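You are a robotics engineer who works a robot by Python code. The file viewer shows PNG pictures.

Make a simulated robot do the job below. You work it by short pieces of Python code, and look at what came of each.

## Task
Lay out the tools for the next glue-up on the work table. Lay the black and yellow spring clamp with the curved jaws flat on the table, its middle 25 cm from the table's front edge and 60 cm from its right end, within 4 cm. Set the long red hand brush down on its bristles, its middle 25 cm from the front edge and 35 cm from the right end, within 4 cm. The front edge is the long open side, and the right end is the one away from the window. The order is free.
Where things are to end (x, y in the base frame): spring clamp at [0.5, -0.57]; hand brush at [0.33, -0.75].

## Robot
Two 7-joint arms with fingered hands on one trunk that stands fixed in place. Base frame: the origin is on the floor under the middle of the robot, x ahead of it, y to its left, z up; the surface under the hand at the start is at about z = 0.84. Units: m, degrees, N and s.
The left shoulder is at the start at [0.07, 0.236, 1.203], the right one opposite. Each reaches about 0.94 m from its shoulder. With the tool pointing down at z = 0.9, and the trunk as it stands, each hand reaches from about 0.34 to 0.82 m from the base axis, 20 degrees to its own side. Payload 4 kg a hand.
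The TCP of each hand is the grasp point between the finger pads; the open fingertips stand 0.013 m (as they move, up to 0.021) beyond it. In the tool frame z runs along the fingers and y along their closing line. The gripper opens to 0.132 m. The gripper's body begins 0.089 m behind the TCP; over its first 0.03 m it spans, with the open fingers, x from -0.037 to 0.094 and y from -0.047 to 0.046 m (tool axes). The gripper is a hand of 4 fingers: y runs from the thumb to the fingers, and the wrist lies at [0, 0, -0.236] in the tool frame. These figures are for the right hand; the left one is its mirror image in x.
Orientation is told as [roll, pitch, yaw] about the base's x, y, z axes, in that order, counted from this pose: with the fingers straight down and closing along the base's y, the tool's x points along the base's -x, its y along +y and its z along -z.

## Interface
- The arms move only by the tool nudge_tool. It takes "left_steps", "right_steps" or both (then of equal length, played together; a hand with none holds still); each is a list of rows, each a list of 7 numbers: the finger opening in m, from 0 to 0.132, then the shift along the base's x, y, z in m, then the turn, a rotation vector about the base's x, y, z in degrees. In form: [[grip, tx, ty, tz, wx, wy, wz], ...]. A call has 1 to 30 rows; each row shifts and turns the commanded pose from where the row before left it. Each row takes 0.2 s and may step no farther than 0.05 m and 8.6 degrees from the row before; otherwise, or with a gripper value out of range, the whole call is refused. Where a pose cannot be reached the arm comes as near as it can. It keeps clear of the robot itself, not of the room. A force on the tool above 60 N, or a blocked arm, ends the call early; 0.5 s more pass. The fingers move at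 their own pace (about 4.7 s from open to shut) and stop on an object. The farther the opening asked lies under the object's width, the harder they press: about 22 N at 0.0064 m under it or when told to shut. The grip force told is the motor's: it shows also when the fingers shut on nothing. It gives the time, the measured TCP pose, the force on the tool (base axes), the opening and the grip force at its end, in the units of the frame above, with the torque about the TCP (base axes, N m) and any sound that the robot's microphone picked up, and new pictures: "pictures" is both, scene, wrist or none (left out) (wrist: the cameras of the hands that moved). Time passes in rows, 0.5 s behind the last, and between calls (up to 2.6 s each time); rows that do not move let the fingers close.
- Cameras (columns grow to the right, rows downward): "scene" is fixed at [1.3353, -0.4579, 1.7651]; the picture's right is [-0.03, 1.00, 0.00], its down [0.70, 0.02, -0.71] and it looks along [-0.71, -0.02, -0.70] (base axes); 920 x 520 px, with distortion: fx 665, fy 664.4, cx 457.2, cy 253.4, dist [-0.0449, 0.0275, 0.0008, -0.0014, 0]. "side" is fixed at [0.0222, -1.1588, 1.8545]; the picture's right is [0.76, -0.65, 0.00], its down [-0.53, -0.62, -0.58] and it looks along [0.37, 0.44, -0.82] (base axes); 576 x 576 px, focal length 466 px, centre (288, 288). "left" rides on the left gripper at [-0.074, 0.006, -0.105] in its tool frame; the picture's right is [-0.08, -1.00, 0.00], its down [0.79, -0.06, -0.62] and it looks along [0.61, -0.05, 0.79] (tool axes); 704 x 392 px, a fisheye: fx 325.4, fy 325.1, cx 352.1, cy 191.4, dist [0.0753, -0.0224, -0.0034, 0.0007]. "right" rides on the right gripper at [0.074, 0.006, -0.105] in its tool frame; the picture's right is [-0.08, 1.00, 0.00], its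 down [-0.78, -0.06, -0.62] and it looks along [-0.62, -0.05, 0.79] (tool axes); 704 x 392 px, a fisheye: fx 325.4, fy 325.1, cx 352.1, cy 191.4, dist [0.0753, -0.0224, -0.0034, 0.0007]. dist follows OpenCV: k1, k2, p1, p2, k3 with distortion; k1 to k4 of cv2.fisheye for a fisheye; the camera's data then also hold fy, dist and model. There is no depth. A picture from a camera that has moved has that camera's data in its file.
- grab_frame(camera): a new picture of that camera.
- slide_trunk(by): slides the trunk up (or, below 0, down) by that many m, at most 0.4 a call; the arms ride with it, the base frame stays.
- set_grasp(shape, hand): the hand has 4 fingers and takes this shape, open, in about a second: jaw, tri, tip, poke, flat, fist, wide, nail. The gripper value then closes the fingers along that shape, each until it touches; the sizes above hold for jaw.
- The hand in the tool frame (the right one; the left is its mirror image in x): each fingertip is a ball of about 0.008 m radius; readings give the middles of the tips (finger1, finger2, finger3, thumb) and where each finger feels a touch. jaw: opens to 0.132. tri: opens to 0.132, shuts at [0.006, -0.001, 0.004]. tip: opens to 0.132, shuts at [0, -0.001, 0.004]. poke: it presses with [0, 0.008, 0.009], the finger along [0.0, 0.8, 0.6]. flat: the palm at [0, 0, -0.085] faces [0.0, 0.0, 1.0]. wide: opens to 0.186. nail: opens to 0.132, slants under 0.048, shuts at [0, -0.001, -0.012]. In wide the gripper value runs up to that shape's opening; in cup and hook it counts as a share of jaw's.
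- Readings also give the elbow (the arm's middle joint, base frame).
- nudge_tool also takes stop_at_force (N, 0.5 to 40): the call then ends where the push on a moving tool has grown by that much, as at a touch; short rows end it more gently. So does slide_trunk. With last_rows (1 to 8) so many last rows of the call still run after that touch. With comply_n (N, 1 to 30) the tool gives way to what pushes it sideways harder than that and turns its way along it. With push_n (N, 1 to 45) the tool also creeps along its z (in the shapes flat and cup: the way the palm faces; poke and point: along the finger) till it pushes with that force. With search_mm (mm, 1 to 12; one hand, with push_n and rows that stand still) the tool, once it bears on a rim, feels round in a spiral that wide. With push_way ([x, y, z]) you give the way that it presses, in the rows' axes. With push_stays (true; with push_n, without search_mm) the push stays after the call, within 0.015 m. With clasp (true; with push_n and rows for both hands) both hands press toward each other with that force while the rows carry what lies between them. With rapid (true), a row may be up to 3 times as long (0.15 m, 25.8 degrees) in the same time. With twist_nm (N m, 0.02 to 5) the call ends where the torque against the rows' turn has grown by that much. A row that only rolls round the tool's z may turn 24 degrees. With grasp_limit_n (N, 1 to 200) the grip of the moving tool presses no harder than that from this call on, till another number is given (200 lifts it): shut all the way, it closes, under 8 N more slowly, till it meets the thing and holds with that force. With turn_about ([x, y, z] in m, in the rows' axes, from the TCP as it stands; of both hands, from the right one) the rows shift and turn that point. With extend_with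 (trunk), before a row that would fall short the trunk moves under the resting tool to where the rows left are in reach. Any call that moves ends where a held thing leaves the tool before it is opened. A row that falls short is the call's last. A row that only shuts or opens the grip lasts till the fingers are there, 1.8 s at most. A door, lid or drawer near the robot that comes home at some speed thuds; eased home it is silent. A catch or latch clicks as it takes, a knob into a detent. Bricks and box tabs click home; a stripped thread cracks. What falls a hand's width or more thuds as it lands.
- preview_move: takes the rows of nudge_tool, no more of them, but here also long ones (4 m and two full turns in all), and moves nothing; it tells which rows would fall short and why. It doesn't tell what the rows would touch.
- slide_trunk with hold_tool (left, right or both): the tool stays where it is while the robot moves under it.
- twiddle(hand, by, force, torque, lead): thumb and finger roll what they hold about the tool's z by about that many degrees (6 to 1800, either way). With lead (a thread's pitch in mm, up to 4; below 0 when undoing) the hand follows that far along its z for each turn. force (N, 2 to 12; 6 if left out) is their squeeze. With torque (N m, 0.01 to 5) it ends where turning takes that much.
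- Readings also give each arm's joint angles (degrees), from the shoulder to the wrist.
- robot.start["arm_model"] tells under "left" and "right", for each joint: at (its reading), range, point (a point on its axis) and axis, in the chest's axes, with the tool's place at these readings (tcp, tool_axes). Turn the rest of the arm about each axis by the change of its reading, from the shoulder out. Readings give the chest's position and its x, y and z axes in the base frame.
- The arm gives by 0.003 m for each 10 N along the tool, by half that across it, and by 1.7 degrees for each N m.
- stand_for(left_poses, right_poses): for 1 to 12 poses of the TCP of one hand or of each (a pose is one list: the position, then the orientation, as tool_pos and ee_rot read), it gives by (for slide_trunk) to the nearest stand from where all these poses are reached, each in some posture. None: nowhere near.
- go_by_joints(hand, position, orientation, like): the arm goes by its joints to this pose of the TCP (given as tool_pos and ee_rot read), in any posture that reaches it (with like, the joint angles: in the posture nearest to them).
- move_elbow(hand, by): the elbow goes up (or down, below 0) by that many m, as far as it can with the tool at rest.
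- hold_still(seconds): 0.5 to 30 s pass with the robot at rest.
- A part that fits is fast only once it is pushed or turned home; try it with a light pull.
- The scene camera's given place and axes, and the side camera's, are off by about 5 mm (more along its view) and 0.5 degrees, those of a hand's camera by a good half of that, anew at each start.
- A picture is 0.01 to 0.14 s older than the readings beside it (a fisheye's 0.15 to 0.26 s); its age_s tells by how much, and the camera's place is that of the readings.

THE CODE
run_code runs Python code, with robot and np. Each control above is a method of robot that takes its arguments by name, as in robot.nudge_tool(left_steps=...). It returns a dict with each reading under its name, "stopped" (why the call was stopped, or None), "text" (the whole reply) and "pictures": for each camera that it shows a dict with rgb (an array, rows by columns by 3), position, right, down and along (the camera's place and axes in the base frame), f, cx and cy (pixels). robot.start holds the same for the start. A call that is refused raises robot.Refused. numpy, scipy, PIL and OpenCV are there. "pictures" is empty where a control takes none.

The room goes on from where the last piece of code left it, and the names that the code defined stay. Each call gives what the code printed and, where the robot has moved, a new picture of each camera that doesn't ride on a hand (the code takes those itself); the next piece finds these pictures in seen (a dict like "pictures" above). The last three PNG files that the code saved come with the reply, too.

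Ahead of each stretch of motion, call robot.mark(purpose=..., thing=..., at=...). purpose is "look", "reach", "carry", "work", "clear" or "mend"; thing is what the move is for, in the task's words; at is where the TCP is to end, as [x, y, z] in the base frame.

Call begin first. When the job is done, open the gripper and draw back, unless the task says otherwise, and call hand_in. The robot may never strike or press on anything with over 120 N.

Request:
begin()

```text
The code runs in /workdir/runs/start0.
time: 0.0
left_tool_pos: [0.5135, -0.0332, 1.1472]
left_ee_rot: [0.3, 0.1, 0.0]
left_force: [-0.3, -0.1, 1.1]
left_ft_torque: [0.02, 0.03, -0.03]
left_grip_width: 0.1317
left_gripper_force: 0.1
left_shape: jaw
left_fingertips: [[-0.0237, 0.0745, 0.0045], [-0.0003, 0.0742, 0.0043], [0.0231, 0.0734, 0.0048], [-0.0001, -0.0765, 0.0038]]
left_joint angles: [134.0, -0.6, -109.4, 76.2, -83.7, 47.1, -108.3]
left_elbow: [0.3273, 0.2035, 1.4401]
right_tool_pos: [0.3937, -0.464, 1.0487]
right_ee_rot: [0.1, 0.1, 0.1]
right_force: [-0.5, -0.1, -0.4]
right_ft_torque: [0.0, 0.01, -0.02]
right_grip_width: 0.1319
right_gripper_force: 0.1
right_shape: jaw
right_fingertips: [[0.024, 0.074, 0.0052], [0.0001, 0.074, 0.005], [-0.0235, 0.0739, 0.0047], [-0.0005, -0.0745, 0.0037]]
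right_joint angles: [-1.5, 122.3, 6.1, 117.1, -77.4, 30.1, 32.8]
right_elbow: [0.1047, -0.5261, 1.3898]
trunk travel left (down, up): [-0.682, 0.258]
chest position: [0.0033, -0.0027, 1.2034]
chest axes: [[1.0, 0.0002, -0.003], [-0.0002, 1.0, 0.0021], [0.003, -0.0021, 1.0]]
at 0 s; pictures: scene, side
```

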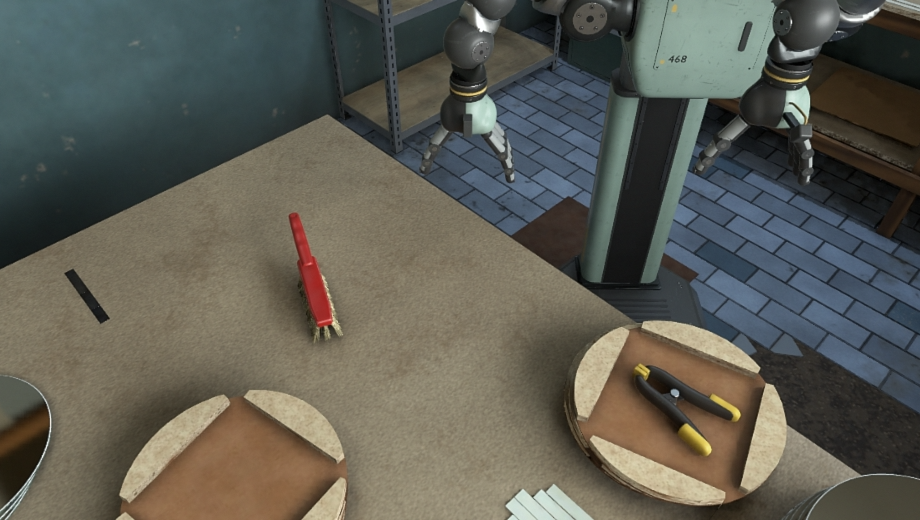

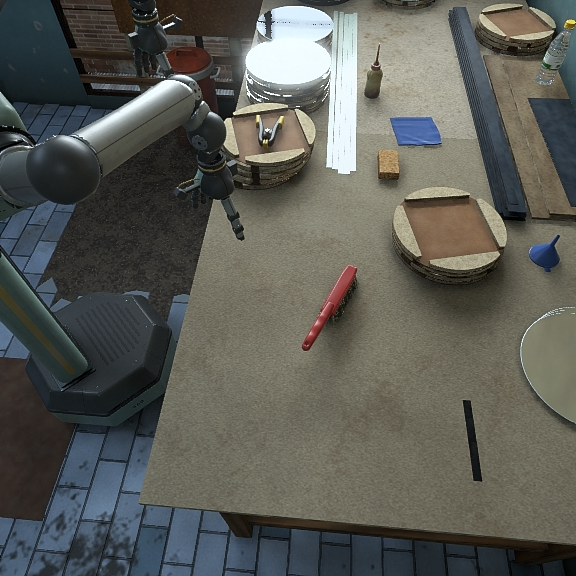

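```python
import cv2, json
from PIL import Image
print(robot.start.keys())
P=robot.start['pictures']
for k,v in P.items():
    print(k,{a:(b if a!='rgb' else b.shape) for a,b in v.items()})
print(robot.start['arm_model'])
def crop(pic,box,s,name):
    im=Image.fromarray(pic['rgb']).crop(box)
    im=im.resize((im.width*s,im.height*s),Image.BICUBIC); im.save(name)
crop(P['scene'],(550,300,810,520),4,'a.png')
crop(P['side'],(210,90,330,200),8,'b.png')
crop(P['scene'],(250,190,390,360),6,'c.png')
```

```text
dict_keys(['stopped', 'text', 'time', 'left_tool_pos', 'left_ee_rot', 'left_force', 'left_ft_torque', 'left_grip_width', 'left_gripper_force', 'left_shape', 'left_fingertips', 'left_joint angles', 'left_elbow', 'right_tool_pos', 'right_ee_rot', 'right_force', 'right_ft_torque', 'right_grip_width', 'right_gripper_force', 'right_shape', 'right_fingertips', 'right_joint angles', 'right_elbow', 'trunk travel left (down, up)', 'chest position', 'chest axes', 'pictures', 'arm_model'])
scene {'position': array([ 1.3353, -0.4579,  1.7651]), 'right': array([-0.0339,  0.9994,  0.    ]), 'down': array([ 0.7026,  0.0238, -0.7112]), 'along': array([-0.7108, -0.0241, -0.703 ]), 'f': 665.0, 'cx': 457.2, 'cy': 253.4, 'fy': 664.4, 'dist': array([-0.0449,  0.0275,  0.0008, -0.0014,  0.    ]), 'model': 'radial', 'age_s': 0.082, 'rgb': (520, 920, 3)}
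right {'position': array([ 0.3188, -0.4586,  1.1535]), 'right': array([ 7.73e-02,  9.97e-01, -5.00e-04]), 'down': array([ 0.7851, -0.0606,  0.6164]), 'along': array([ 0.6146, -0.0481, -0.7875]), 'f': 325.4, 'cx': 352.1, 'cy': 191.4, 'fy': 325.1, 'dist': array([ 0.0753, -0.0224, -0.0034,  0.0007]), 'model': 'fisheye', 'age_s': 0.216, 'rgb': (392, 704, 3)}
left {'position': array([ 0.5877, -0.0278,  1.2536]), 'right': array([ 0.078 , -0.997 , -0.0016]), 'down': array([-0.7849, -0.0624,  0.6165]), 'along': array([-0.6147, -0.0468, -0.7874]), 'f': 325.4, 'cx': 352.1, 'cy': 191.4, 'fy': 325.1, 'dist': array([ 0.0753, -0.0224, -0.0034,  0.0007]), 'model': 'fisheye', 'age_s': 0.223, 'rgb': (392, 704, 3)}
side {'position': array([ 0.0222, -1.1588,  1.8545]), 'right': array([ 0.7629, -0.6465,  0.    ]), 'down': array([-0.5288, -0.624 , -0.5754]), 'along': array([ 0.372 ,  0.4389, -0.8179]), 'f': 466.2, 'cx': 288.0, 'cy': 288.0, 'age_s': 0.059, 'rgb': (576, 576, 3)}
{'left': {'at': [134.03, -0.64, -109.42, 76.2, -83.65, 47.12, -108.26], 'range': [[-66.0, 170.0], [-23.0, 147.0], [-147.0, 147.0], [2.0, 144.0], [-84.0, 84.0], [-115.0, 115.0], [-172.0, 172.0]], 'point': [[0.0664, 0.1647, 0.0001], [0.0664, 0.238, 0.0], [0.1411, 0.237, 0.0726], [0.3224, 0.205, 0.2345], [0.4515, -0.0456, 0.2378], [0.5064, -0.0278, 0.1846], [0.5066, -0.0279, 0.1296]], 'axis': [[0.0, -1.0, 0.0021], [-0.6972, 0.0015, 0.7169], [-0.7169, 0.0098, -0.6971], [0.6602, 0.3311, -0.6742], [-0.6427, -0.2156, -0.7352], [-0.3134, 0.9496, -0.0046], [-0.0048, 0.0032, 1.0]], 'slides': [False, False, False, False, False, False, False], 'tcp': [0.5075, -0.0285, -0.0517], 'tool_axes': [[-1.0, -0.0001, -0.0048], [-0.0001, 1.0, -0.0032], [0.0048, -0.0032, -1.0]]}, 'right': {'at': [-1.52, 122.26, 6.09, 117.15, -77.41, 30.13, 32.78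], 'range': [[-66.0, 170.0], [-23.0, 147.0], [-147.0, 147.0], [2.0, 144.0], [-84.0, 84.0], [-115.0, 115.0], [-172.0, 172.0]], 'point': [[0.0664, -0.1598, 0.0008], [0.0664, -0.233, 0.0009], [0.0677, -0.321, 0.0567], [0.102, -0.5246, 0.189], [0.3634, -0.4252, 0.153], [0.385, -0.4586, 0.0853], [0.3853, -0.4588, 0.0303]], 'axis': [[0.0, -1.0, 0.0021], [-0.9997, 0.0001, 0.0236], [0.0126, -0.8445, 0.5354], [-0.0863, 0.5325, 0.842], [0.4657, -0.7256, 0.5067], [0.8407, 0.5414, 0.0026], [0.0051, -0.0032, -1.0]], 'slides': [False, False, False, False, False, False, False], 'tcp': [0.3862, -0.4593, -0.151], 'tool_axes': [[-1.0, 0.0, -0.0051], [0.0, 1.0, -0.0032], [0.0051, -0.0032, -1.0]]}}
at 0 s; pictures: a.png, b.png, c.png
```

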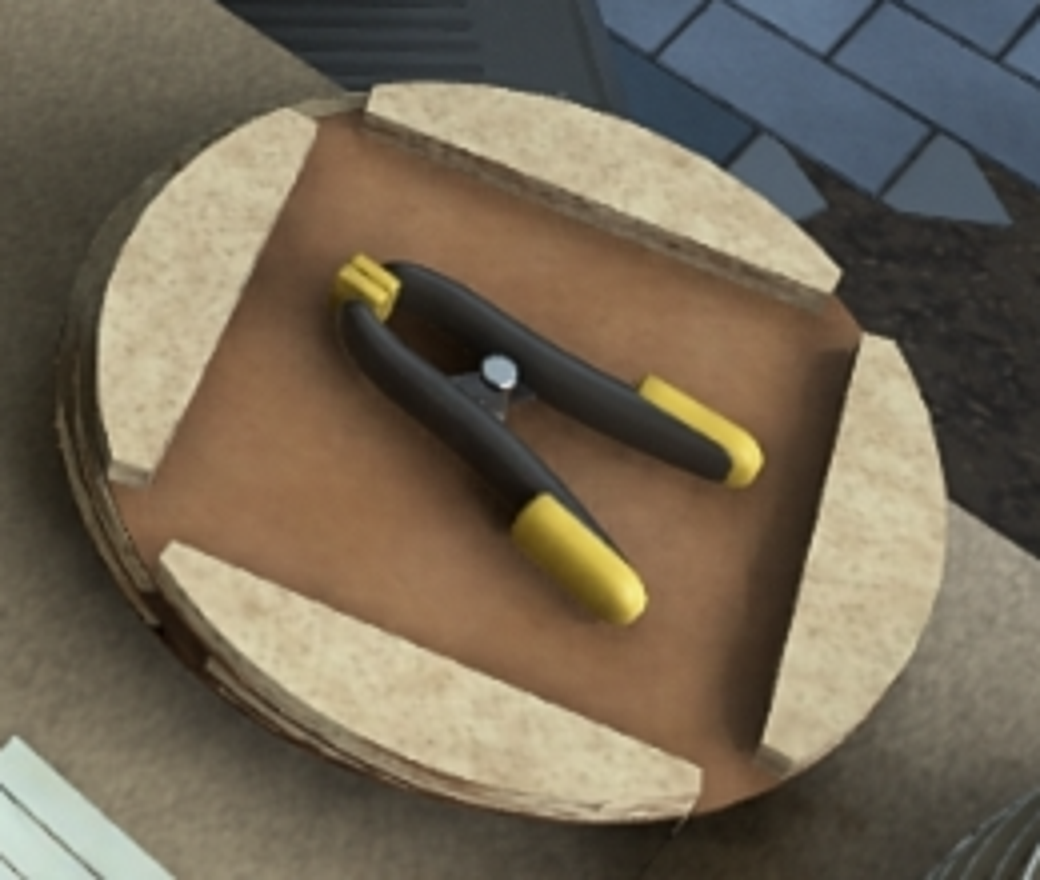

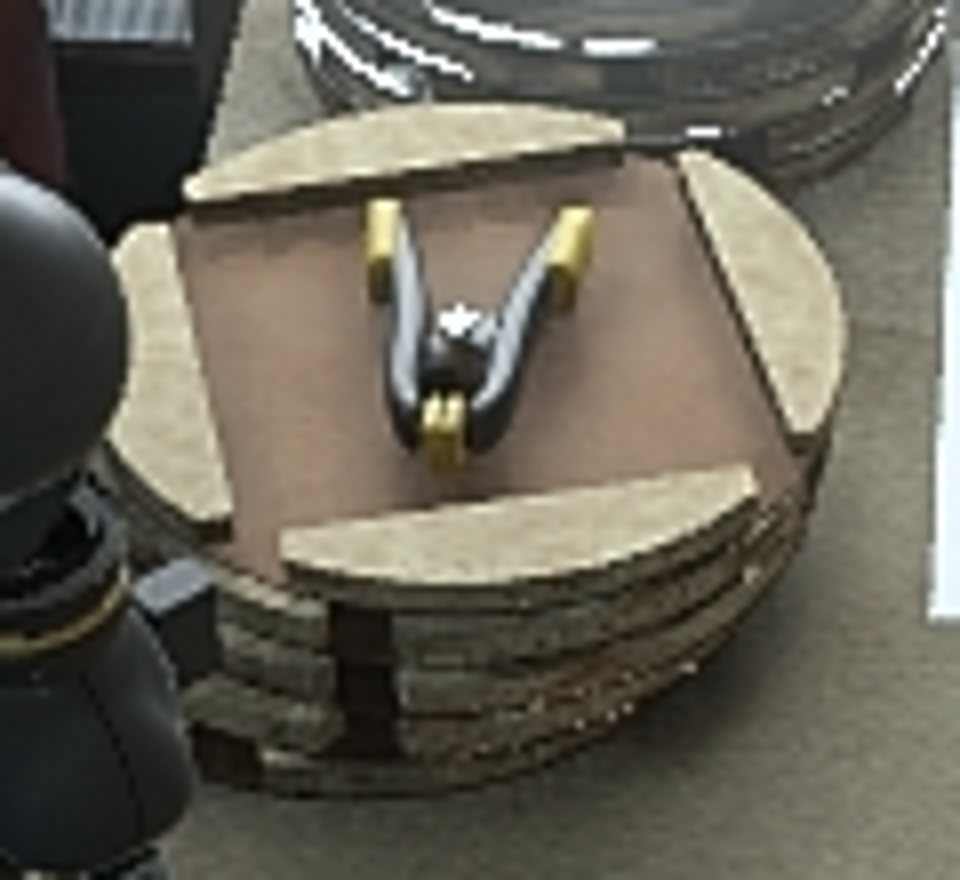

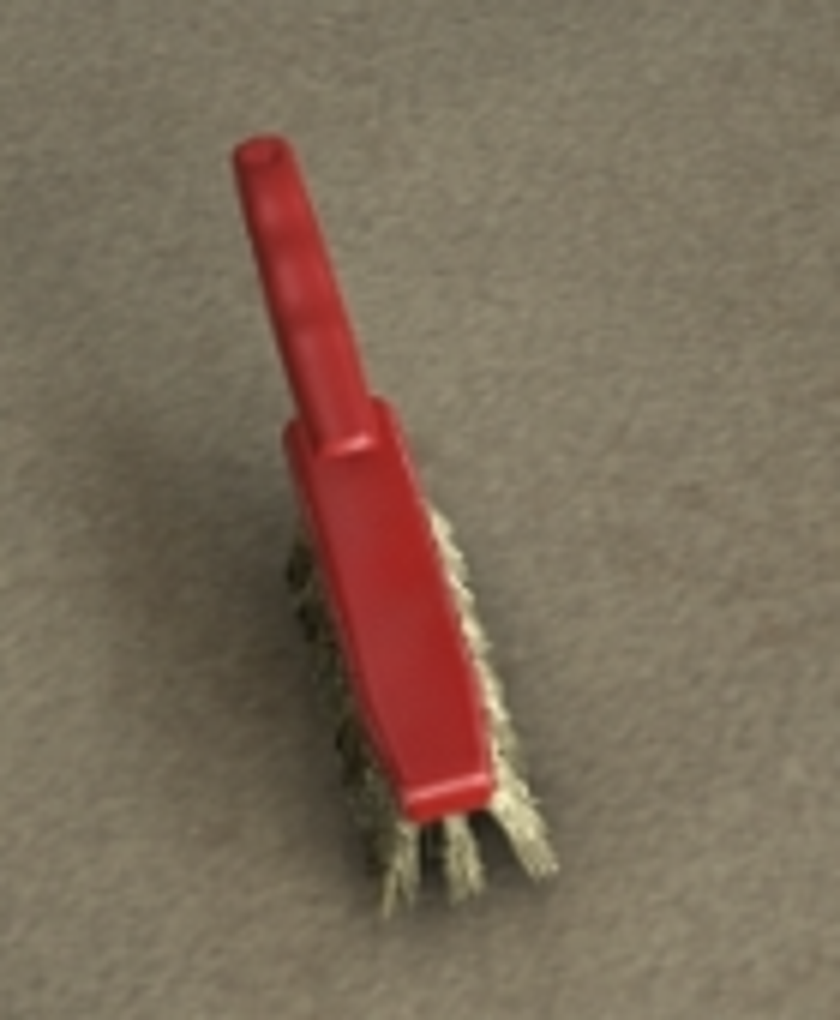

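```python
crop(P['side'],(280,250,380,365),8,'a.png')
crop(P['right'],(0,0,704,392),2,'b.png')
crop(P['left'],(0,0,704,392),2,'c.png')
```

```text
at 0 s; pictures: a.png, b.png, c.png
```

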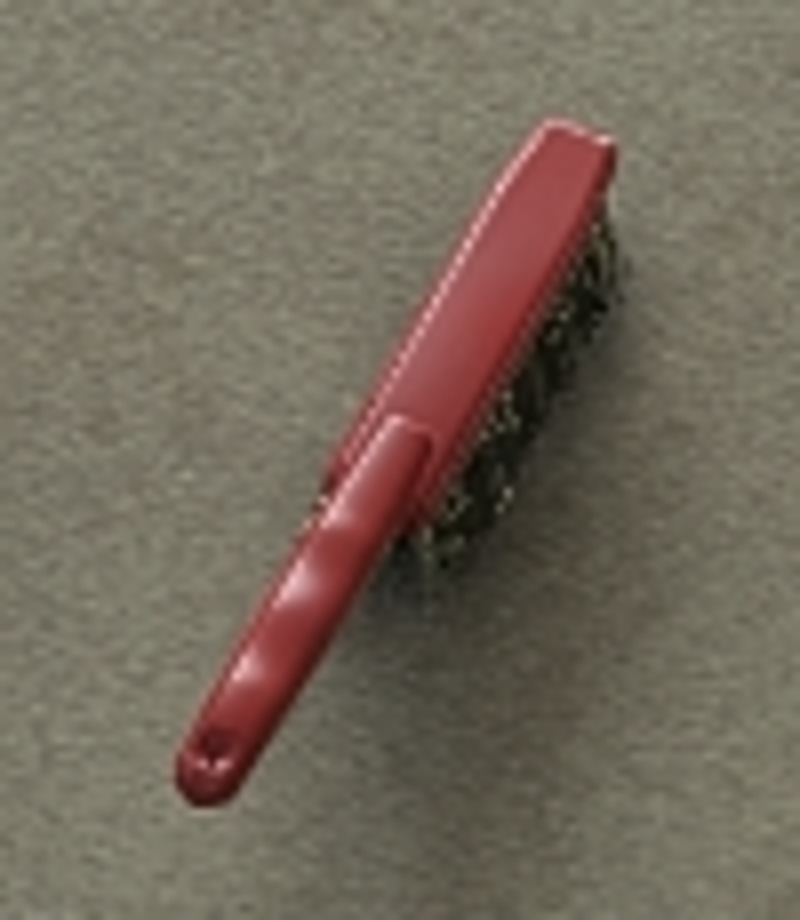

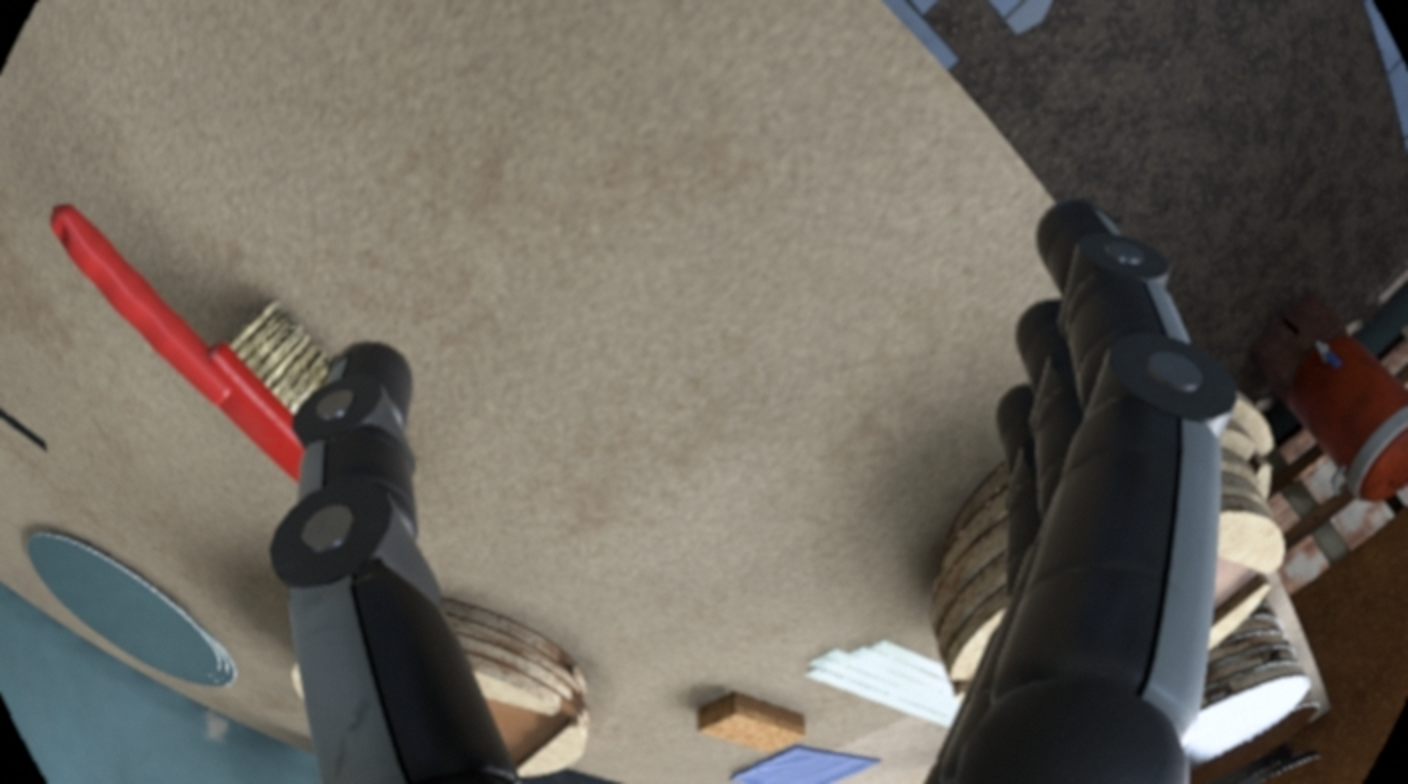

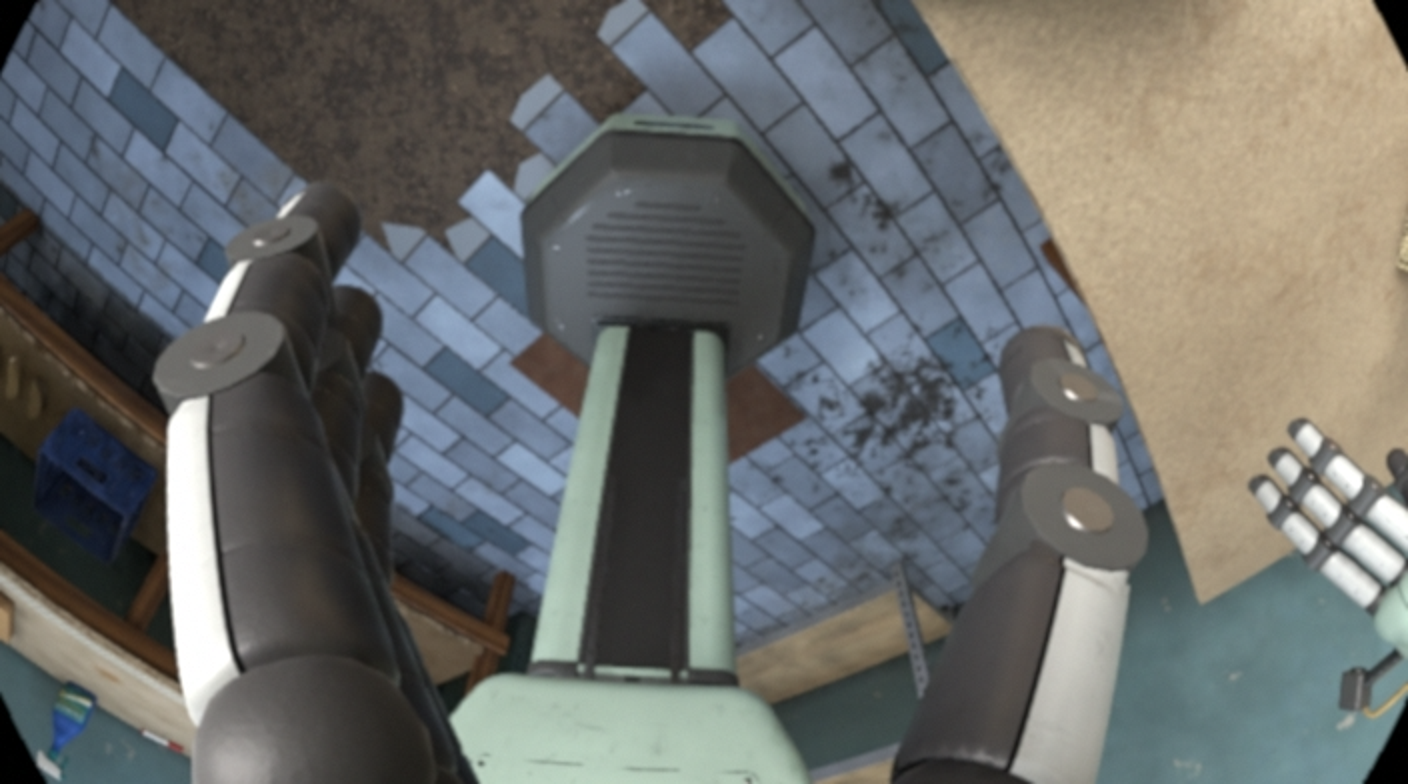

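```python
np.set_printoptions(precision=4,suppress=True)
def KD(p):
    K=np.array([[p['f'],0,p['cx']],[0,p.get('fy',p['f']),p['cy']],[0,0,1.]])
    return K,np.array(p.get('dist',np.zeros(5)),float)
def RM(p): return np.array([p['right'],p['down'],p['along']],float)
def ray(p,uv):
    K,D=KD(p); a=np.array([[uv]],float)
    if p.get('model')=='fisheye': n=cv2.fisheye.undistortPoints(a,K,D)[0,0]
    else: n=cv2.undistortPoints(a,K,D)[0,0]
    d=RM(p).T@np.array([n[0],n[1],1]); return np.array(p['position'],float),d/np.linalg.norm(d)
def proj(p,X):
    K,D=KD(p); c=(np.atleast_2d(X)-p['position'])@RM(p).T
    if p.get('model')=='fisheye': u=cv2.fisheye.projectPoints(c[None],np.zeros(3),np.zeros(3),K,D)[0]
    else: u=cv2.projectPoints(c,np.zeros(3),np.zeros(3),K,D)[0]
    return u.reshape(-1,2)
def onz(p,uv,z):
    o,d=ray(p,uv); return o+d*(z-o[2])/d[2]
def tri(*obs):
    A=np.zeros((3,3));b=np.zeros(3);rs=[ray(p,uv) for p,uv in obs]
    for o,d in rs:
        M=np.eye(3)-np.outer(d,d);A+=M;b+=M@o
    X=np.linalg.solve(A,b)
    return X,[round(float(np.linalg.norm(np.cross(X-o,d))),4) for o,d in rs]
def U(x0,y0,s): return lambda u,v:(x0+(u+.5)/s-.5,y0+(v+.5)/s-.5)
S,D_,Rr=P['scene'],P['side'],P['right']
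a=U(550,300,4);b=U(210,90,8);c=U(250,190,6);d=U(280,250,8);r=U(0,0,2)
print('pivot',tri((S,a(498,371)),(D_,b(459,320))))
print('jaw top',tri((S,a(368,277)),(D_,b(443,412))))
print('h1 end',tri((S,a(750,455)),(D_,b(383,208))))
print('h2 end',tri((S,a(632,595)),(D_,b(577,214))))
print('seg corner',tri((S,a(316,120)),(D_,b(281,533))))
print('seg corner',tri((S,a(153,469)),(D_,b(750,466))))
print('seg corner',tri((S,a(862,334)),(D_,b(187,198))))
print('seg corner',tri((S,a(762,745)),(D_,b(624,135))))
print('brush hole',tri((S,c(261,153)),(D_,d(212,750)),(Rr,r(64,232))))
print('brush handle front',tri((S,c(348,443)),(D_,d(410,425)),(Rr,r(222,402))))
print('brush front l',tri((S,c(403,795)),(D_,d(613,143))))
print('brush front r',tri((S,c(490,775)),(D_,d(553,120))))
print('corner',tri((S,(328,114.5)),(D_,(140,502)),(P['left'],r(1201,603))))
for uv in [(328,114.5),(510,237),(640,323),(860,474),(0,268)]: print('S',onz(S,uv,.84))
for uv in [(140,502),(190,292),(213,197),(575,541)]: print('D',onz(D_,uv,.84))
print('tape',tri((S,(69,271)),(D_,(477,481))),tri((S,(105,321)),(D_,(467,401))))
```

```text
pivot (array([ 0.7812, -0.1597,  0.9413]), [0.0008, 0.0008])
jaw top (array([ 0.7407, -0.2007,  0.9415]), [0.0005, 0.0005])
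h1 end (array([ 0.81  , -0.0731,  0.9337]), [0.0015, 0.0015])
h2 end (array([ 0.8671, -0.1287,  0.9344]), [0.0011, 0.0011])
seg corner (array([ 0.6572, -0.2062,  0.9312]), [0.0006, 0.0006])
seg corner (array([ 0.8194, -0.289 ,  0.9299]), [0.0016, 0.0016])
seg corner (array([ 0.7544, -0.0149,  0.9318]), [0.0005, 0.0005])
seg corner (array([ 0.9196, -0.0964,  0.9314]), [0.001, 0.001])
brush hole (array([ 0.3801, -0.8033,  0.916 ]), [0.0047, 0.0041, 0.0026])
brush handle front (array([ 0.5033, -0.7542,  0.9087]), [0.0025, 0.0023, 0.001])
brush front l (array([ 0.6325, -0.7145,  0.902 ]), [0.0028, 0.0028])
brush front r (array([ 0.6245, -0.6931,  0.9008]), [0.0011, 0.0011])
corner (array([-0.0867, -0.8255,  0.8408]), [0.0059, 0.0036, 0.006])
S [-0.0873 -0.8317  0.84  ]
S [ 0.3489 -0.384   0.84  ]
S [ 0.5666 -0.1553  0.84  ]
S [0.8499 0.131  0.84  ]
S [ 0.4704 -1.3839  0.84  ]
D [-0.0837 -0.8234  0.84  ]
D [ 0.2775 -0.4567  0.84  ]
D [ 0.529  -0.2031  0.84  ]
D [ 0.5201 -1.4261  0.84  ]
tape (array([ 0.4702, -1.241 ,  0.8371]), [0.0043, 0.0043]) (array([ 0.5933, -1.1189,  0.8384]), [0.0024, 0.0024])
at 0 s; pictures: none, as the robot has not moved
```

```python
from scipy.spatial.transform import Rotation as Rot
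o=np.array([0.5033,-0.7542]);th=np.radians(21.8);e1=np.array([np.cos(th),np.sin(th)]);e2=np.array([-e1[1],e1[0]])
for n,p,uv,z in [('rear l',S,c(284,428),.902),('rear r',S,c(390,400),.902),('mid l',S,c(352,660),.902),('mid r',S,c(466,632),.902),('fl',S,c(403,795),.902),('fr',S,c(490,775),.902),('end',S,c(260,136),.915),
  ('rear r',D_,d(328,478),.902),('rear l',D_,d(420,520),.902),('mid r',D_,d(470,230),.902),('mid l',D_,d(553,275),.902),('end',D_,d(195,803),.912),('br r',S,c(556,872),.84),('br l',S,c(385,915),.84)]:
    X=onz(p,uv,z);print(n,X,round((X[:2]-o)@e1,4),round((X[:2]-o)@e2,4))
o=np.array([0.7812,-0.1597]);th=np.radians(45.5);e1=np.array([np.cos(th),np.sin(th)]);e2=np.array([-e1[1],e1[0]])
def ortho(p,ctr,yaw,z,half,px=0.0004):
    n=int(2*half/px);g=(np.arange(n)-n/2+.5)*px;uu,vv=np.meshgrid(g,-g)
    t=np.radians(yaw);X=np.stack([ctr[0]+uu*np.cos(t)-vv*np.sin(t),ctr[1]+uu*np.sin(t)+vv*np.cos(t),np.full_like(uu,z)],-1).reshape(-1,3)
    m=proj(p,X).reshape(n,n,2).astype(np.float32)
    im=cv2.remap(np.ascontiguousarray(p['rgb']),m[...,0],m[...,1],cv2.INTER_CUBIC)
    ov=im.copy()
    for k in range(-int(half/.02),int(half/.02)+1):
        q=int(n/2+k*.02/px);col=(0,255,255) if k==0 else (255,255,255)
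        cv2.line(ov,(q,0),(q,n),col,1);cv2.line(ov,(0,q),(n,q),col,1)
    return cv2.addWeighted(im,.6,ov,.4,0)
Image.fromarray(np.hstack([ortho(S,o,45.5,.931,.14),ortho(D_,o,45.5,.931,.14)])).save('a.png')
crop(D_,(200,0,576,300),3,'b.png')
print(robot.stand_for(right_poses=[[.53,-.743,.905,0,0,22],[.36,-.74,.905,0,0,22],[.785,-.155,.94,0,0,45],[.785,-.155,1.02,0,0,45],[.5,-.57,.86,0,0,45]])['text'])
print(robot.preview_move(right_steps=[[.08,.136,-.279,-.07,0,0,22],[.08,0,0,-.07,0,0,0],[.08,-.17,0,0,0,0,0],[.08,0,0,.1,0,0,0],[.08,.425,.588,0,0,0,23.5],[.08,0,0,-.07,0,0,0],[.08,0,0,.07,0,0,0],[.08,-.285,-.415,-.14,0,0,0]])['text'])
```

```text
rear l [ 0.492  -0.7797  0.902 ] -0.0199 -0.0195
rear r [ 0.4789 -0.7495  0.902 ] -0.0209 0.0134
mid l [ 0.5848 -0.7407  0.902 ] 0.0807 -0.0178
mid r [ 0.5729 -0.7097  0.902 ] 0.0812 0.0154
fl [ 0.6341 -0.7168  0.902 ] 0.1353 -0.0139
fr [ 0.6261 -0.6937  0.902 ] 0.1365 0.0105
end [ 0.3726 -0.8101  0.915 ] -0.1421 -0.0033
rear r [ 0.4748 -0.7467  0.902 ] -0.0237 0.0175
rear l [ 0.4857 -0.7756  0.902 ] -0.0243 -0.0133
mid r [ 0.5721 -0.7072  0.902 ] 0.0814 0.0181
mid l [ 0.5799 -0.7368  0.902 ] 0.0776 -0.0122
end [ 0.3677 -0.8069  0.912 ] -0.1455 0.0014
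br r [ 0.6112 -0.6851  0.84  ] 0.1258 0.0241
br l [ 0.6287 -0.7324  0.84  ] 0.1246 -0.0264
by: None
right hand would fall short: row 2, 5, 6, 7, 8 (row 2: joint 1 at its end (1 is at the shoulder); short by 0.005 m and 0.0 degrees; another posture of the arm reaches the last pose; with extend_with the robot looks for a place from which the rows are in reach)
right fingertips at the last pose, as now bent (base frame): [[0.428, -0.533, 0.864], [0.445, -0.517, 0.864], [0.461, -0.5, 0.864], [0.551, -0.621, 0.865]]
at 0 s; pictures: scene, side, a.png, b.png
```

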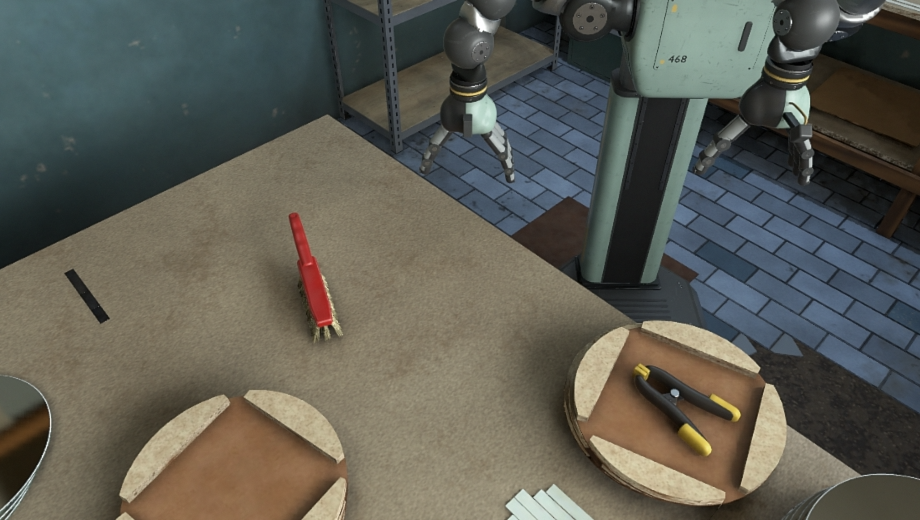

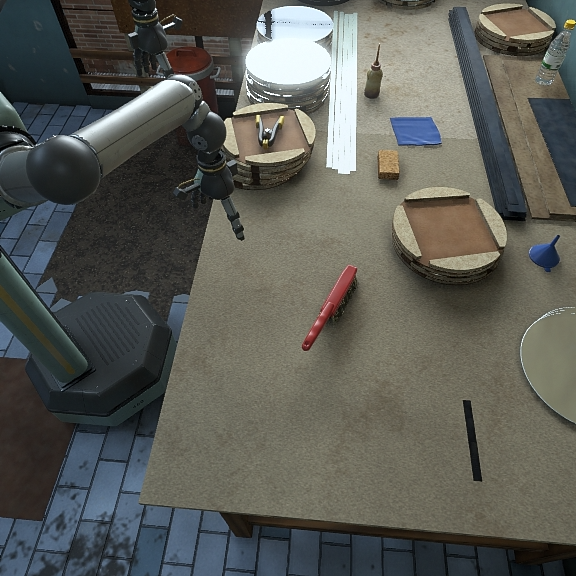

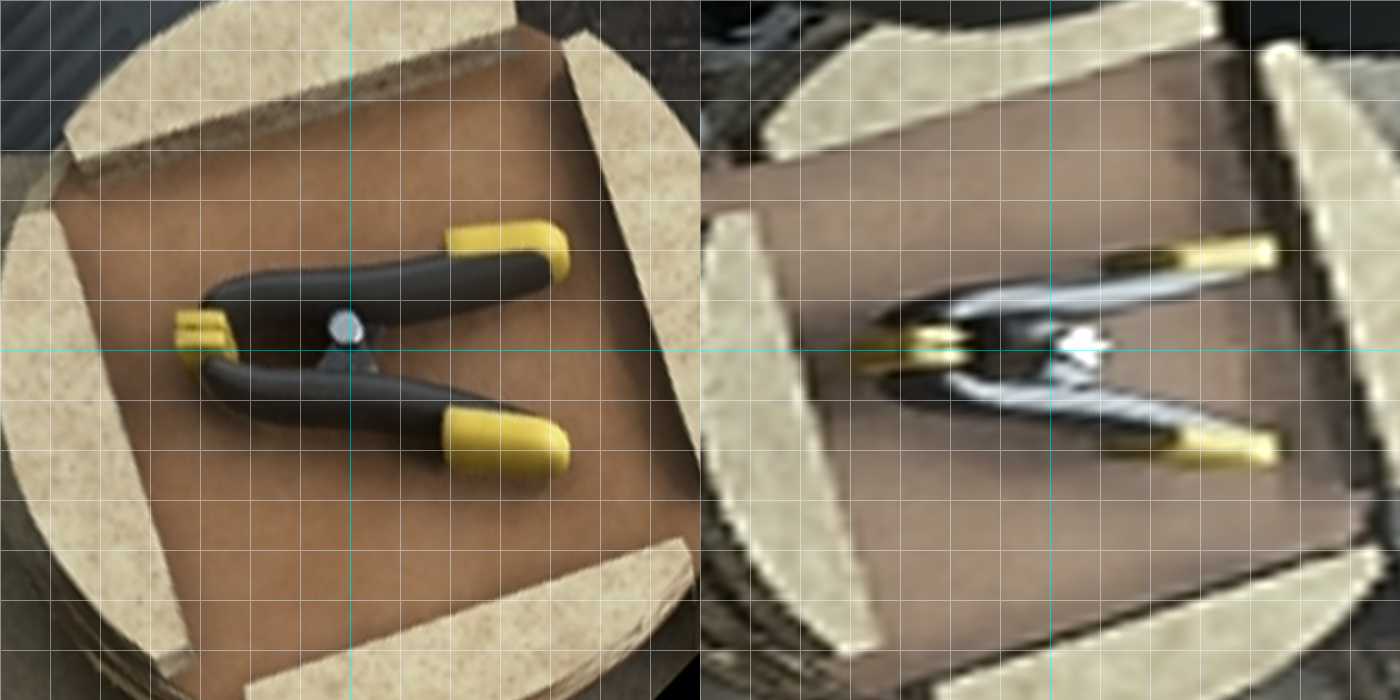

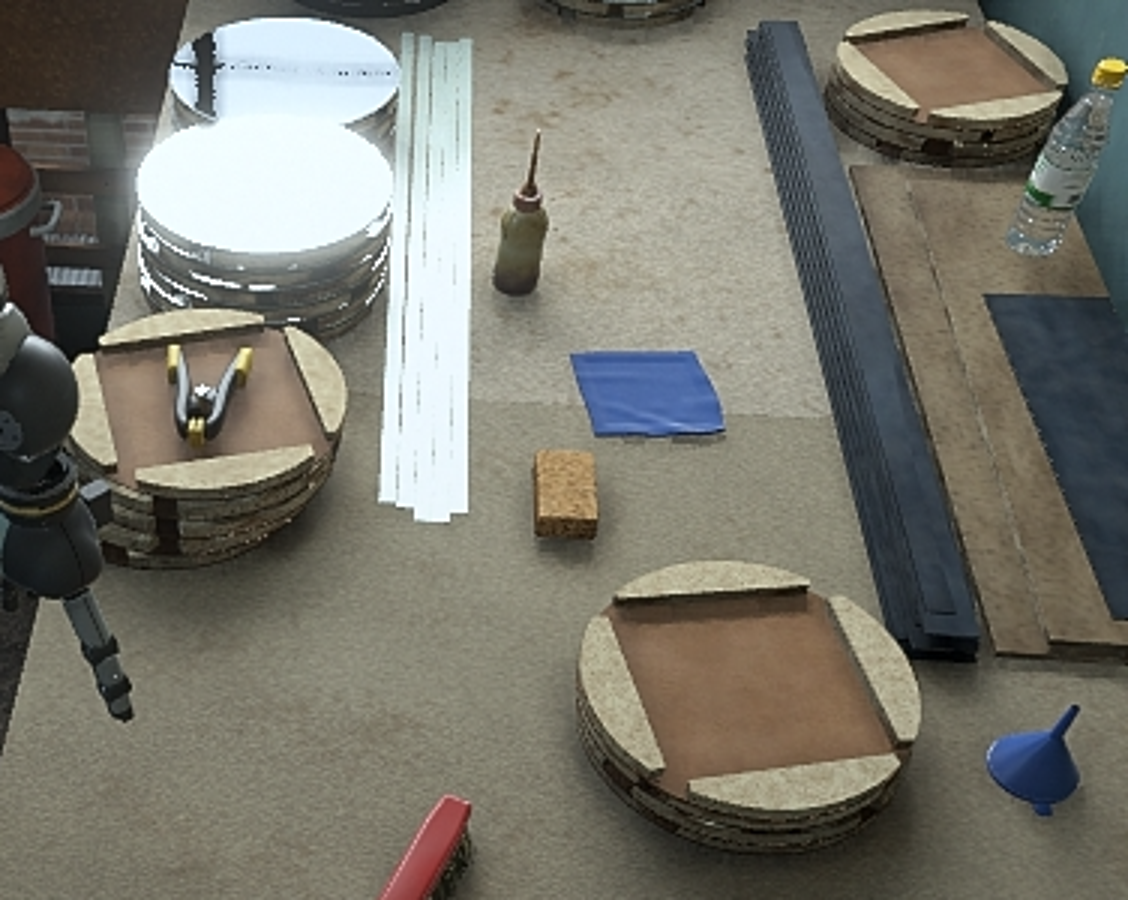

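```python
def st(t): return ' | '.join(l for l in t.split('\n') if 'fingertips' not in l)
for p in [[.53,-.743,.905,0,0,22],[.53,-.743,.98,0,0,22],[.36,-.74,.905,0,0,22],[.781,-.16,.94,0,0,45],[.781,-.16,.98,0,0,45],[.781,-.16,1.02,0,0,45],[.5,-.57,.86,0,0,45]]:
    print(p,st(robot.stand_for(right_poses=[p])['text']))
p0=np.array(robot.start['right_tool_pos'])
for tgt,yaw in [([.781,-.16,.94],45),([.781,-.16,1.0],45),([.77,-.171,.94],45),([.53,-.743,.905],22)]:
    print(tgt,st(robot.preview_move(right_steps=[[.08,*(np.array(tgt)-p0),0,0,yaw]])['text']))
print(st(robot.stand_for(left_poses=[[.781,-.16,.94,0,0,45]])['text']),st(robot.stand_for(left_poses=[[.5,-.57,.86,0,0,45]])['text']))
```

```text
[0.53, -0.743, 0.905, 0, 0, 22] by: None
[0.53, -0.743, 0.98, 0, 0, 22] by: None
[0.36, -0.74, 0.905, 0, 0, 22] by: 0.0
[0.781, -0.16, 0.94, 0, 0, 45] by: None
[0.781, -0.16, 0.98, 0, 0, 45] by: None
[0.781, -0.16, 1.02, 0, 0, 45] by: None
[0.5, -0.57, 0.86, 0, 0, 45] by: 0.0
[0.781, -0.16, 0.94] right hand would fall short: row 1 (row 1: joint 1, 2, 5 at its end (1 is at the shoulder); short by 0.208 m and 18.0 degrees; no clear posture reaches the last pose from here; it does with the tool turned by [0.0, -15.0, 0.0] degrees about the base axes; with extend_with the robot looks for a place from which the rows are in reach)
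[0.781, -0.16, 1.0] right hand would fall short: row 1 (row 1: joint 2, 5 at its end (1 is at the shoulder); short by 0.216 m and 20.0 degrees; no clear posture reaches the last pose from here; it does with the tool turned by [0.0, -15.0, 0.0] degrees about the base axes; with extend_with the robot looks for a place from which the rows are in reach)
[0.77, -0.171, 0.94] right hand would fall short: row 1 (row 1: joint 1, 2, 5 at its end (1 is at the shoulder); short by 0.194 m and 18.0 degrees; another posture of the arm reaches the last pose; with extend_with the robot looks for a place from which the rows are in reach)
[0.53, -0.743, 0.905] right hand would fall short: row 1 (row 1: joint 1 at its end (1 is at the shoulder); short by 0.007 m and 0.0 degrees; another posture of the arm reaches the last pose; with extend_with the robot looks for a place from which the rows are in reach)
by: None by: None
at 0 s; pictures: scene, side
```

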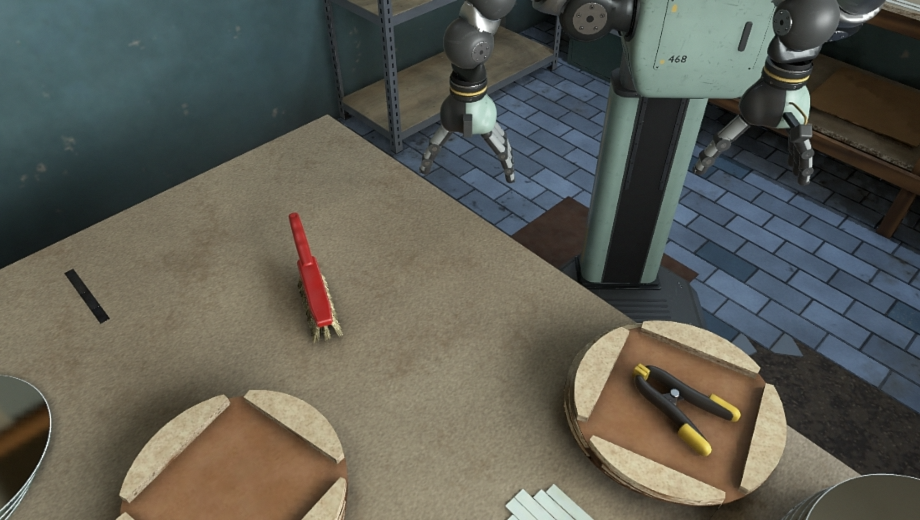

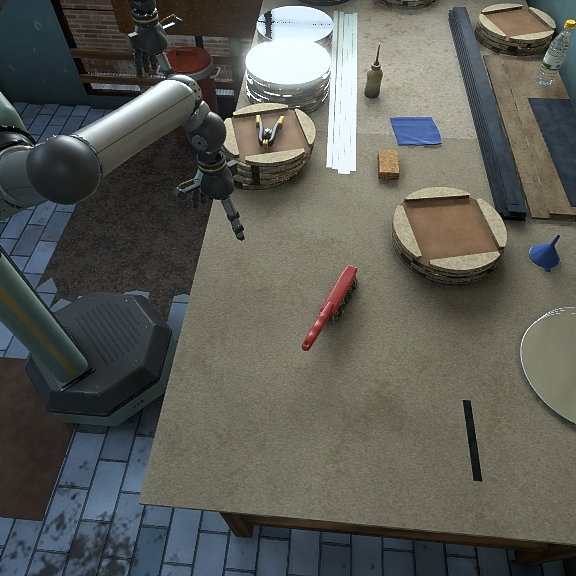

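```python
from scipy.optimize import least_squares
AM=robot.start['arm_model']['right']
q_at=np.array(AM['at']);RG=np.array(AM['range']);PT=np.array(AM['point']);AX=np.array(AM['axis']);AX/=np.linalg.norm(AX,axis=1)[:,None]
CP=np.array(robot.start['chest position']);CA=np.array(robot.start['chest axes']).T
R0=np.diag([-1.,1,-1])
def fk(q,dz=0):
    R=np.eye(3);t=np.zeros(3);pts=[]
    for i in range(7):
        pts.append(R@PT[i]+t)
        Ri=cv2.Rodrigues(AX[i]*np.radians(q[i]-q_at[i]))[0]
        t=R@(PT[i]-Ri@PT[i])+t;R=R@Ri
    off=CP+[0,0,dz]
    return CA@(R@np.array(AM['tcp'])+t)+off, CA@R@np.array(AM['tool_axes']).T, np.array(pts)@CA.T+off
print(fk(q_at))
def ori(yaw,lean=0,side=0): # lean>0: fingers point ahead along the yawed x
    return Rot.from_euler('z',yaw,degrees=True)*Rot.from_euler('y',-lean,degrees=True)*Rot.from_euler('x',side,degrees=True)
def ik(p,Q,q0,dz=0,w=1e-5):
    Rt=Q.as_matrix()@R0
    def f(q):
        x,R,_=fk(q,dz);return np.r_[x-p,.2*cv2.Rodrigues(R@Rt.T)[0].ravel(),w*(q-q0)]
    s=least_squares(f,np.clip(q0,RG[:,0]+2.1,RG[:,1]-2.1),bounds=(RG[:,0]+2,RG[:,1]-2),x_scale=50,max_nfev=80)
    return s.x,np.linalg.norm(s.fun[:6])
rng=np.random.default_rng(0)
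np.set_printoptions(precision=3,suppress=True,linewidth=160)
for nm,p,Q in [('brush',[.53,-.743,.905],ori(22,12)),('clamp15',[.781,-.16,.94],ori(45,15)),('clamp25',[.781,-.16,.94],ori(45,25)),('put15',[.5,-.57,.86],ori(45,15))]:
    print(nm);L=[]
    for k in range(24):
        q,e=ik(np.array(p),Q,rng.uniform(RG[:,0],RG[:,1]),w=1e-6)
        if e<.001:L.append(np.r_[q.round(),fk(q)[2][3]])
    print(np.array(sorted(L,key=lambda x:x[0])))
```

```text
(array([ 0.3891, -0.4616,  1.0503]), array([[-1.    , -0.0002,  0.0021],
       [-0.0002,  1.    , -0.0011],
       [-0.0021, -0.0011, -1.    ]]), array([[ 0.0697, -0.1625,  1.2037],
       [ 0.0697, -0.2357,  1.2036],
       [ 0.0712, -0.3238,  1.2592],
       [ 0.106 , -0.5277,  1.391 ],
       [ 0.3672, -0.4281,  1.3544],
       [ 0.3886, -0.4614,  1.2866],
       [ 0.3888, -0.4615,  1.2316]]))
brush
[[ -64.     129.     -23.      43.      26.      57.      36.       0.271   -0.513    1.27 ]
 [ -61.     125.      -2.      45.     -18.      58.       0.       0.26    -0.52     1.273]
 [ -61.     126.      -5.      46.     -14.      58.       3.       0.26    -0.519    1.275]
 [  51.      39.      42.      46.      -8.    -104.    -159.       0.283   -0.473    1.063]
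 [  51.      39.      41.      47.      -4.    -104.    -162.       0.284   -0.472    1.062]
 [  53.      41.      47.      43.     -28.    -103.    -142.       0.28    -0.481    1.073]
 [  54.      42.      47.      41.     -31.    -103.    -139.       0.279   -0.483    1.075]
 [  54.      41.      30.      42.      30.    -103.     170.       0.292   -0.473    1.077]
 [  76.      44.      25.      13.      60.     -86.     140.       0.312   -0.485    1.172]
 [  77.      44.      25.      12.      60.     -85.     140.       0.311   -0.486    1.176]
 [  82.      45.      27.       4.      59.     -79.     140.       0.306   -0.493    1.199]]
clamp15
[[  87.     -10.      26.       7.      63.     -71.     167.       0.416   -0.191    1.211]
 [  97.      -1.    -134.      19.     -62.      48.     -11.       0.417   -0.21     1.227]
 [  97.      -1.    -134.      18.     -62.      49.     -11.       0.417   -0.21     1.227]
 [  97.      -0.    -134.      19.     -62.      48.     -11.       0.417   -0.21     1.227]
 [  98.      -0.    -134.      19.     -62.      48.     -11.       0.417   -0.211    1.228]
 [  98.      -0.    -134.      19.     -62.      48.     -11.       0.417   -0.211    1.228]
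 [  98.       0.    -133.      20.     -61.      48.     -10.       0.417   -0.214    1.23 ]
 [  98.       0.    -133.      20.     -61.      48.     -10.       0.417   -0.214    1.23 ]
 [  98.       0.    -133.      20.     -61.      48.     -10.       0.417   -0.214    1.23 ]]
clamp25
[[  65.     -11.      10.      46.      59.     -94.     170.       0.393   -0.176    1.086]
 [  65.     -11.      10.      46.      59.     -94.     170.       0.393   -0.176    1.086]
 [  75.     -14.      27.      33.      76.     -77.     148.       0.407   -0.168    1.144]
 [  78.     -14.      33.      31.      78.     -72.     145.       0.409   -0.168    1.156]
 [  80.     -14.      40.      29.      79.     -66.     141.       0.41    -0.169    1.167]
 [  87.      16.     -69.      33.     -76.      -6.     -32.       0.412   -0.304    1.195]
 [  87.      16.     -69.      33.     -76.      -6.     -32.       0.412   -0.304    1.195]
 [  87.      16.     -69.      33.     -76.      -6.     -32.       0.412   -0.304    1.195]
 [  89.      17.     -79.      36.     -73.       2.     -28.       0.411   -0.309    1.204]
 [  91.      18.     -87.      39.     -70.       9.     -23.       0.41    -0.313    1.213]
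 [  91.      18.     -85.      38.     -71.       7.     -24.       0.41    -0.312    1.211]
 [  92.     -14.      89.      29.      79.     -21.     123.       0.415   -0.184    1.218]
 [  94.     -13.      95.      30.      79.     -16.     120.       0.414   -0.185    1.223]
 [  96.      19.    -103.      45.     -61.      19.     -13.       0.407   -0.32     1.235]
 [  98.      19.    -108.      46.     -59.      22.     -10.       0.406   -0.322    1.241]
 [ 105.     -10.     138.      44.      63.      18.      97.       0.41    -0.196    1.272]
 [ 107.      17.    -133.      55.     -37.      33.      11.       0.399   -0.318    1.282]
 [ 110.      16.    -140.      57.     -29.      36.      18.       0.398   -0.312    1.295]]
put15
[[ -44.     136.     -23.      88.       5.      35.       1.       0.259   -0.484    1.359]
 [ -43.     111.      14.      83.     -48.      27.     -31.       0.182   -0.557    1.279]
 [ -42.     112.      11.      84.     -45.      28.     -29.       0.185   -0.554    1.287]
 [ -42.     133.     -20.      88.      -2.      35.      -3.       0.247   -0.495    1.356]
 [ -40.     116.       4.      85.     -38.      30.     -26.       0.192   -0.547    1.302]
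 [  56.      77.     -53.      74.     -82.       3.     -50.       0.166   -0.568    1.161]
 [  56.      77.     -53.      74.     -82.       3.     -50.       0.166   -0.568    1.161]
 [  56.      77.     -53.      74.     -82.       3.     -50.       0.166   -0.568    1.161]
 [  61.      78.     -60.      75.     -80.       5.     -49.       0.166   -0.569    1.168]
 [  85.      79.     -91.      77.     -74.      11.     -46.       0.165   -0.571    1.195]
 [  90.      79.     -98.      78.     -72.      12.     -45.       0.166   -0.571    1.2  ]
 [  99.      16.     109.      75.      82.       3.      45.       0.393   -0.361    1.244]
 [ 100.      17.     111.      75.      80.       5.      44.       0.391   -0.363    1.251]
 [ 102.      17.     113.      76.      79.       7.      43.       0.389   -0.365    1.257]
 [ 108.      20.     121.      79.      69.      15.      38.       0.376   -0.379    1.289]
 [ 111.      78.    -124.      79.     -66.      17.     -42.       0.168   -0.57     1.222]
 [ 121.      28.     136.      84.      46.      27.      25.       0.336   -0.416    1.339]]
at 0 s; pictures: none, as the robot has not moved
```

```python
def jpath(qa,qb,show=False):
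    X=np.array([fk(qa+(qb-qa)*t)[0] for t in np.linspace(0,1,11)])
    u=X[-1]-X[0];u/=np.linalg.norm(u)
    dev=np.linalg.norm(np.cross(X-X[0],u),axis=1).max()
    if show:
        for t in np.linspace(0,1,11):
            x,R,pts=fk(qa+(qb-qa)*t);print(x,R[:,2],pts[3])
    return round(dev,3),round(X[:,2].min(),3),round(X[:,2].max(),3)
pb=np.array([.50,-.74,1.02])
print('A: start->brush')
for s in [(60,60,-50,45,-80,0,-50),(75,65,-75,45,-75,0,-40),(90,65,-100,45,-60,15,-30),(110,65,-125,50,-50,25,-20)]:
    q,e=ik(pb,ori(22,15),np.array(s,float));print(q,round(e,4),jpath(q_at,q))
print('B: brush->clamp')
qr,e=ik(np.array([.35,-.74,1.0]),ori(22,15),np.array([-40,120,0,80,-40,40,0.]));print(qr,e)
for s in [(87,16,-69,33,-76,-6,-32),(96,19,-103,45,-61,19,-13),(107,17,-133,55,-37,33,11)]:
    q,e=ik(np.array([.76,-.18,1.02]),ori(45,20),np.array(s,float));print(q,round(e,4),jpath(qr,q))
```

```text
A: start->brush
[ 120.121   57.65  -145.      25.114  -82.      45.183  -55.961] 0.0042 (np.float64(0.185), np.float64(0.849), np.float64(1.05))
[ 120.122   57.65  -145.      25.115  -82.      45.182  -55.96 ] 0.0042 (np.float64(0.185), np.float64(0.849), np.float64(1.05))
[ 120.122   57.65  -145.      25.116  -82.      45.182  -55.96 ] 0.0042 (np.float64(0.185), np.float64(0.849), np.float64(1.05))
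[ 120.123   57.651 -145.      25.117  -82.      45.181  -55.96 ] 0.0042 (np.float64(0.185), np.float64(0.849), np.float64(1.05))
B: brush->clamp
[  2.018 125.459 -45.677  79.842 -33.902  48.78  -19.67 ] 8.53404242777674e-07
[100.397  15.537 -89.583  33.666 -81.999  11.689 -24.763] 0.0 (np.float64(0.249), np.float64(0.761), np.float64(1.02))
[103.074  16.549 -99.082  38.349 -77.48   19.49  -19.643] 0.0 (np.float64(0.252), np.float64(0.757), np.float64(1.02))
[ 112.954   17.248 -126.562   51.998  -56.2     37.571    0.217] 0.0 (np.float64(0.26), np.float64(0.75), np.float64(1.02))
at 0 s; pictures: none, as the robot has not moved
```

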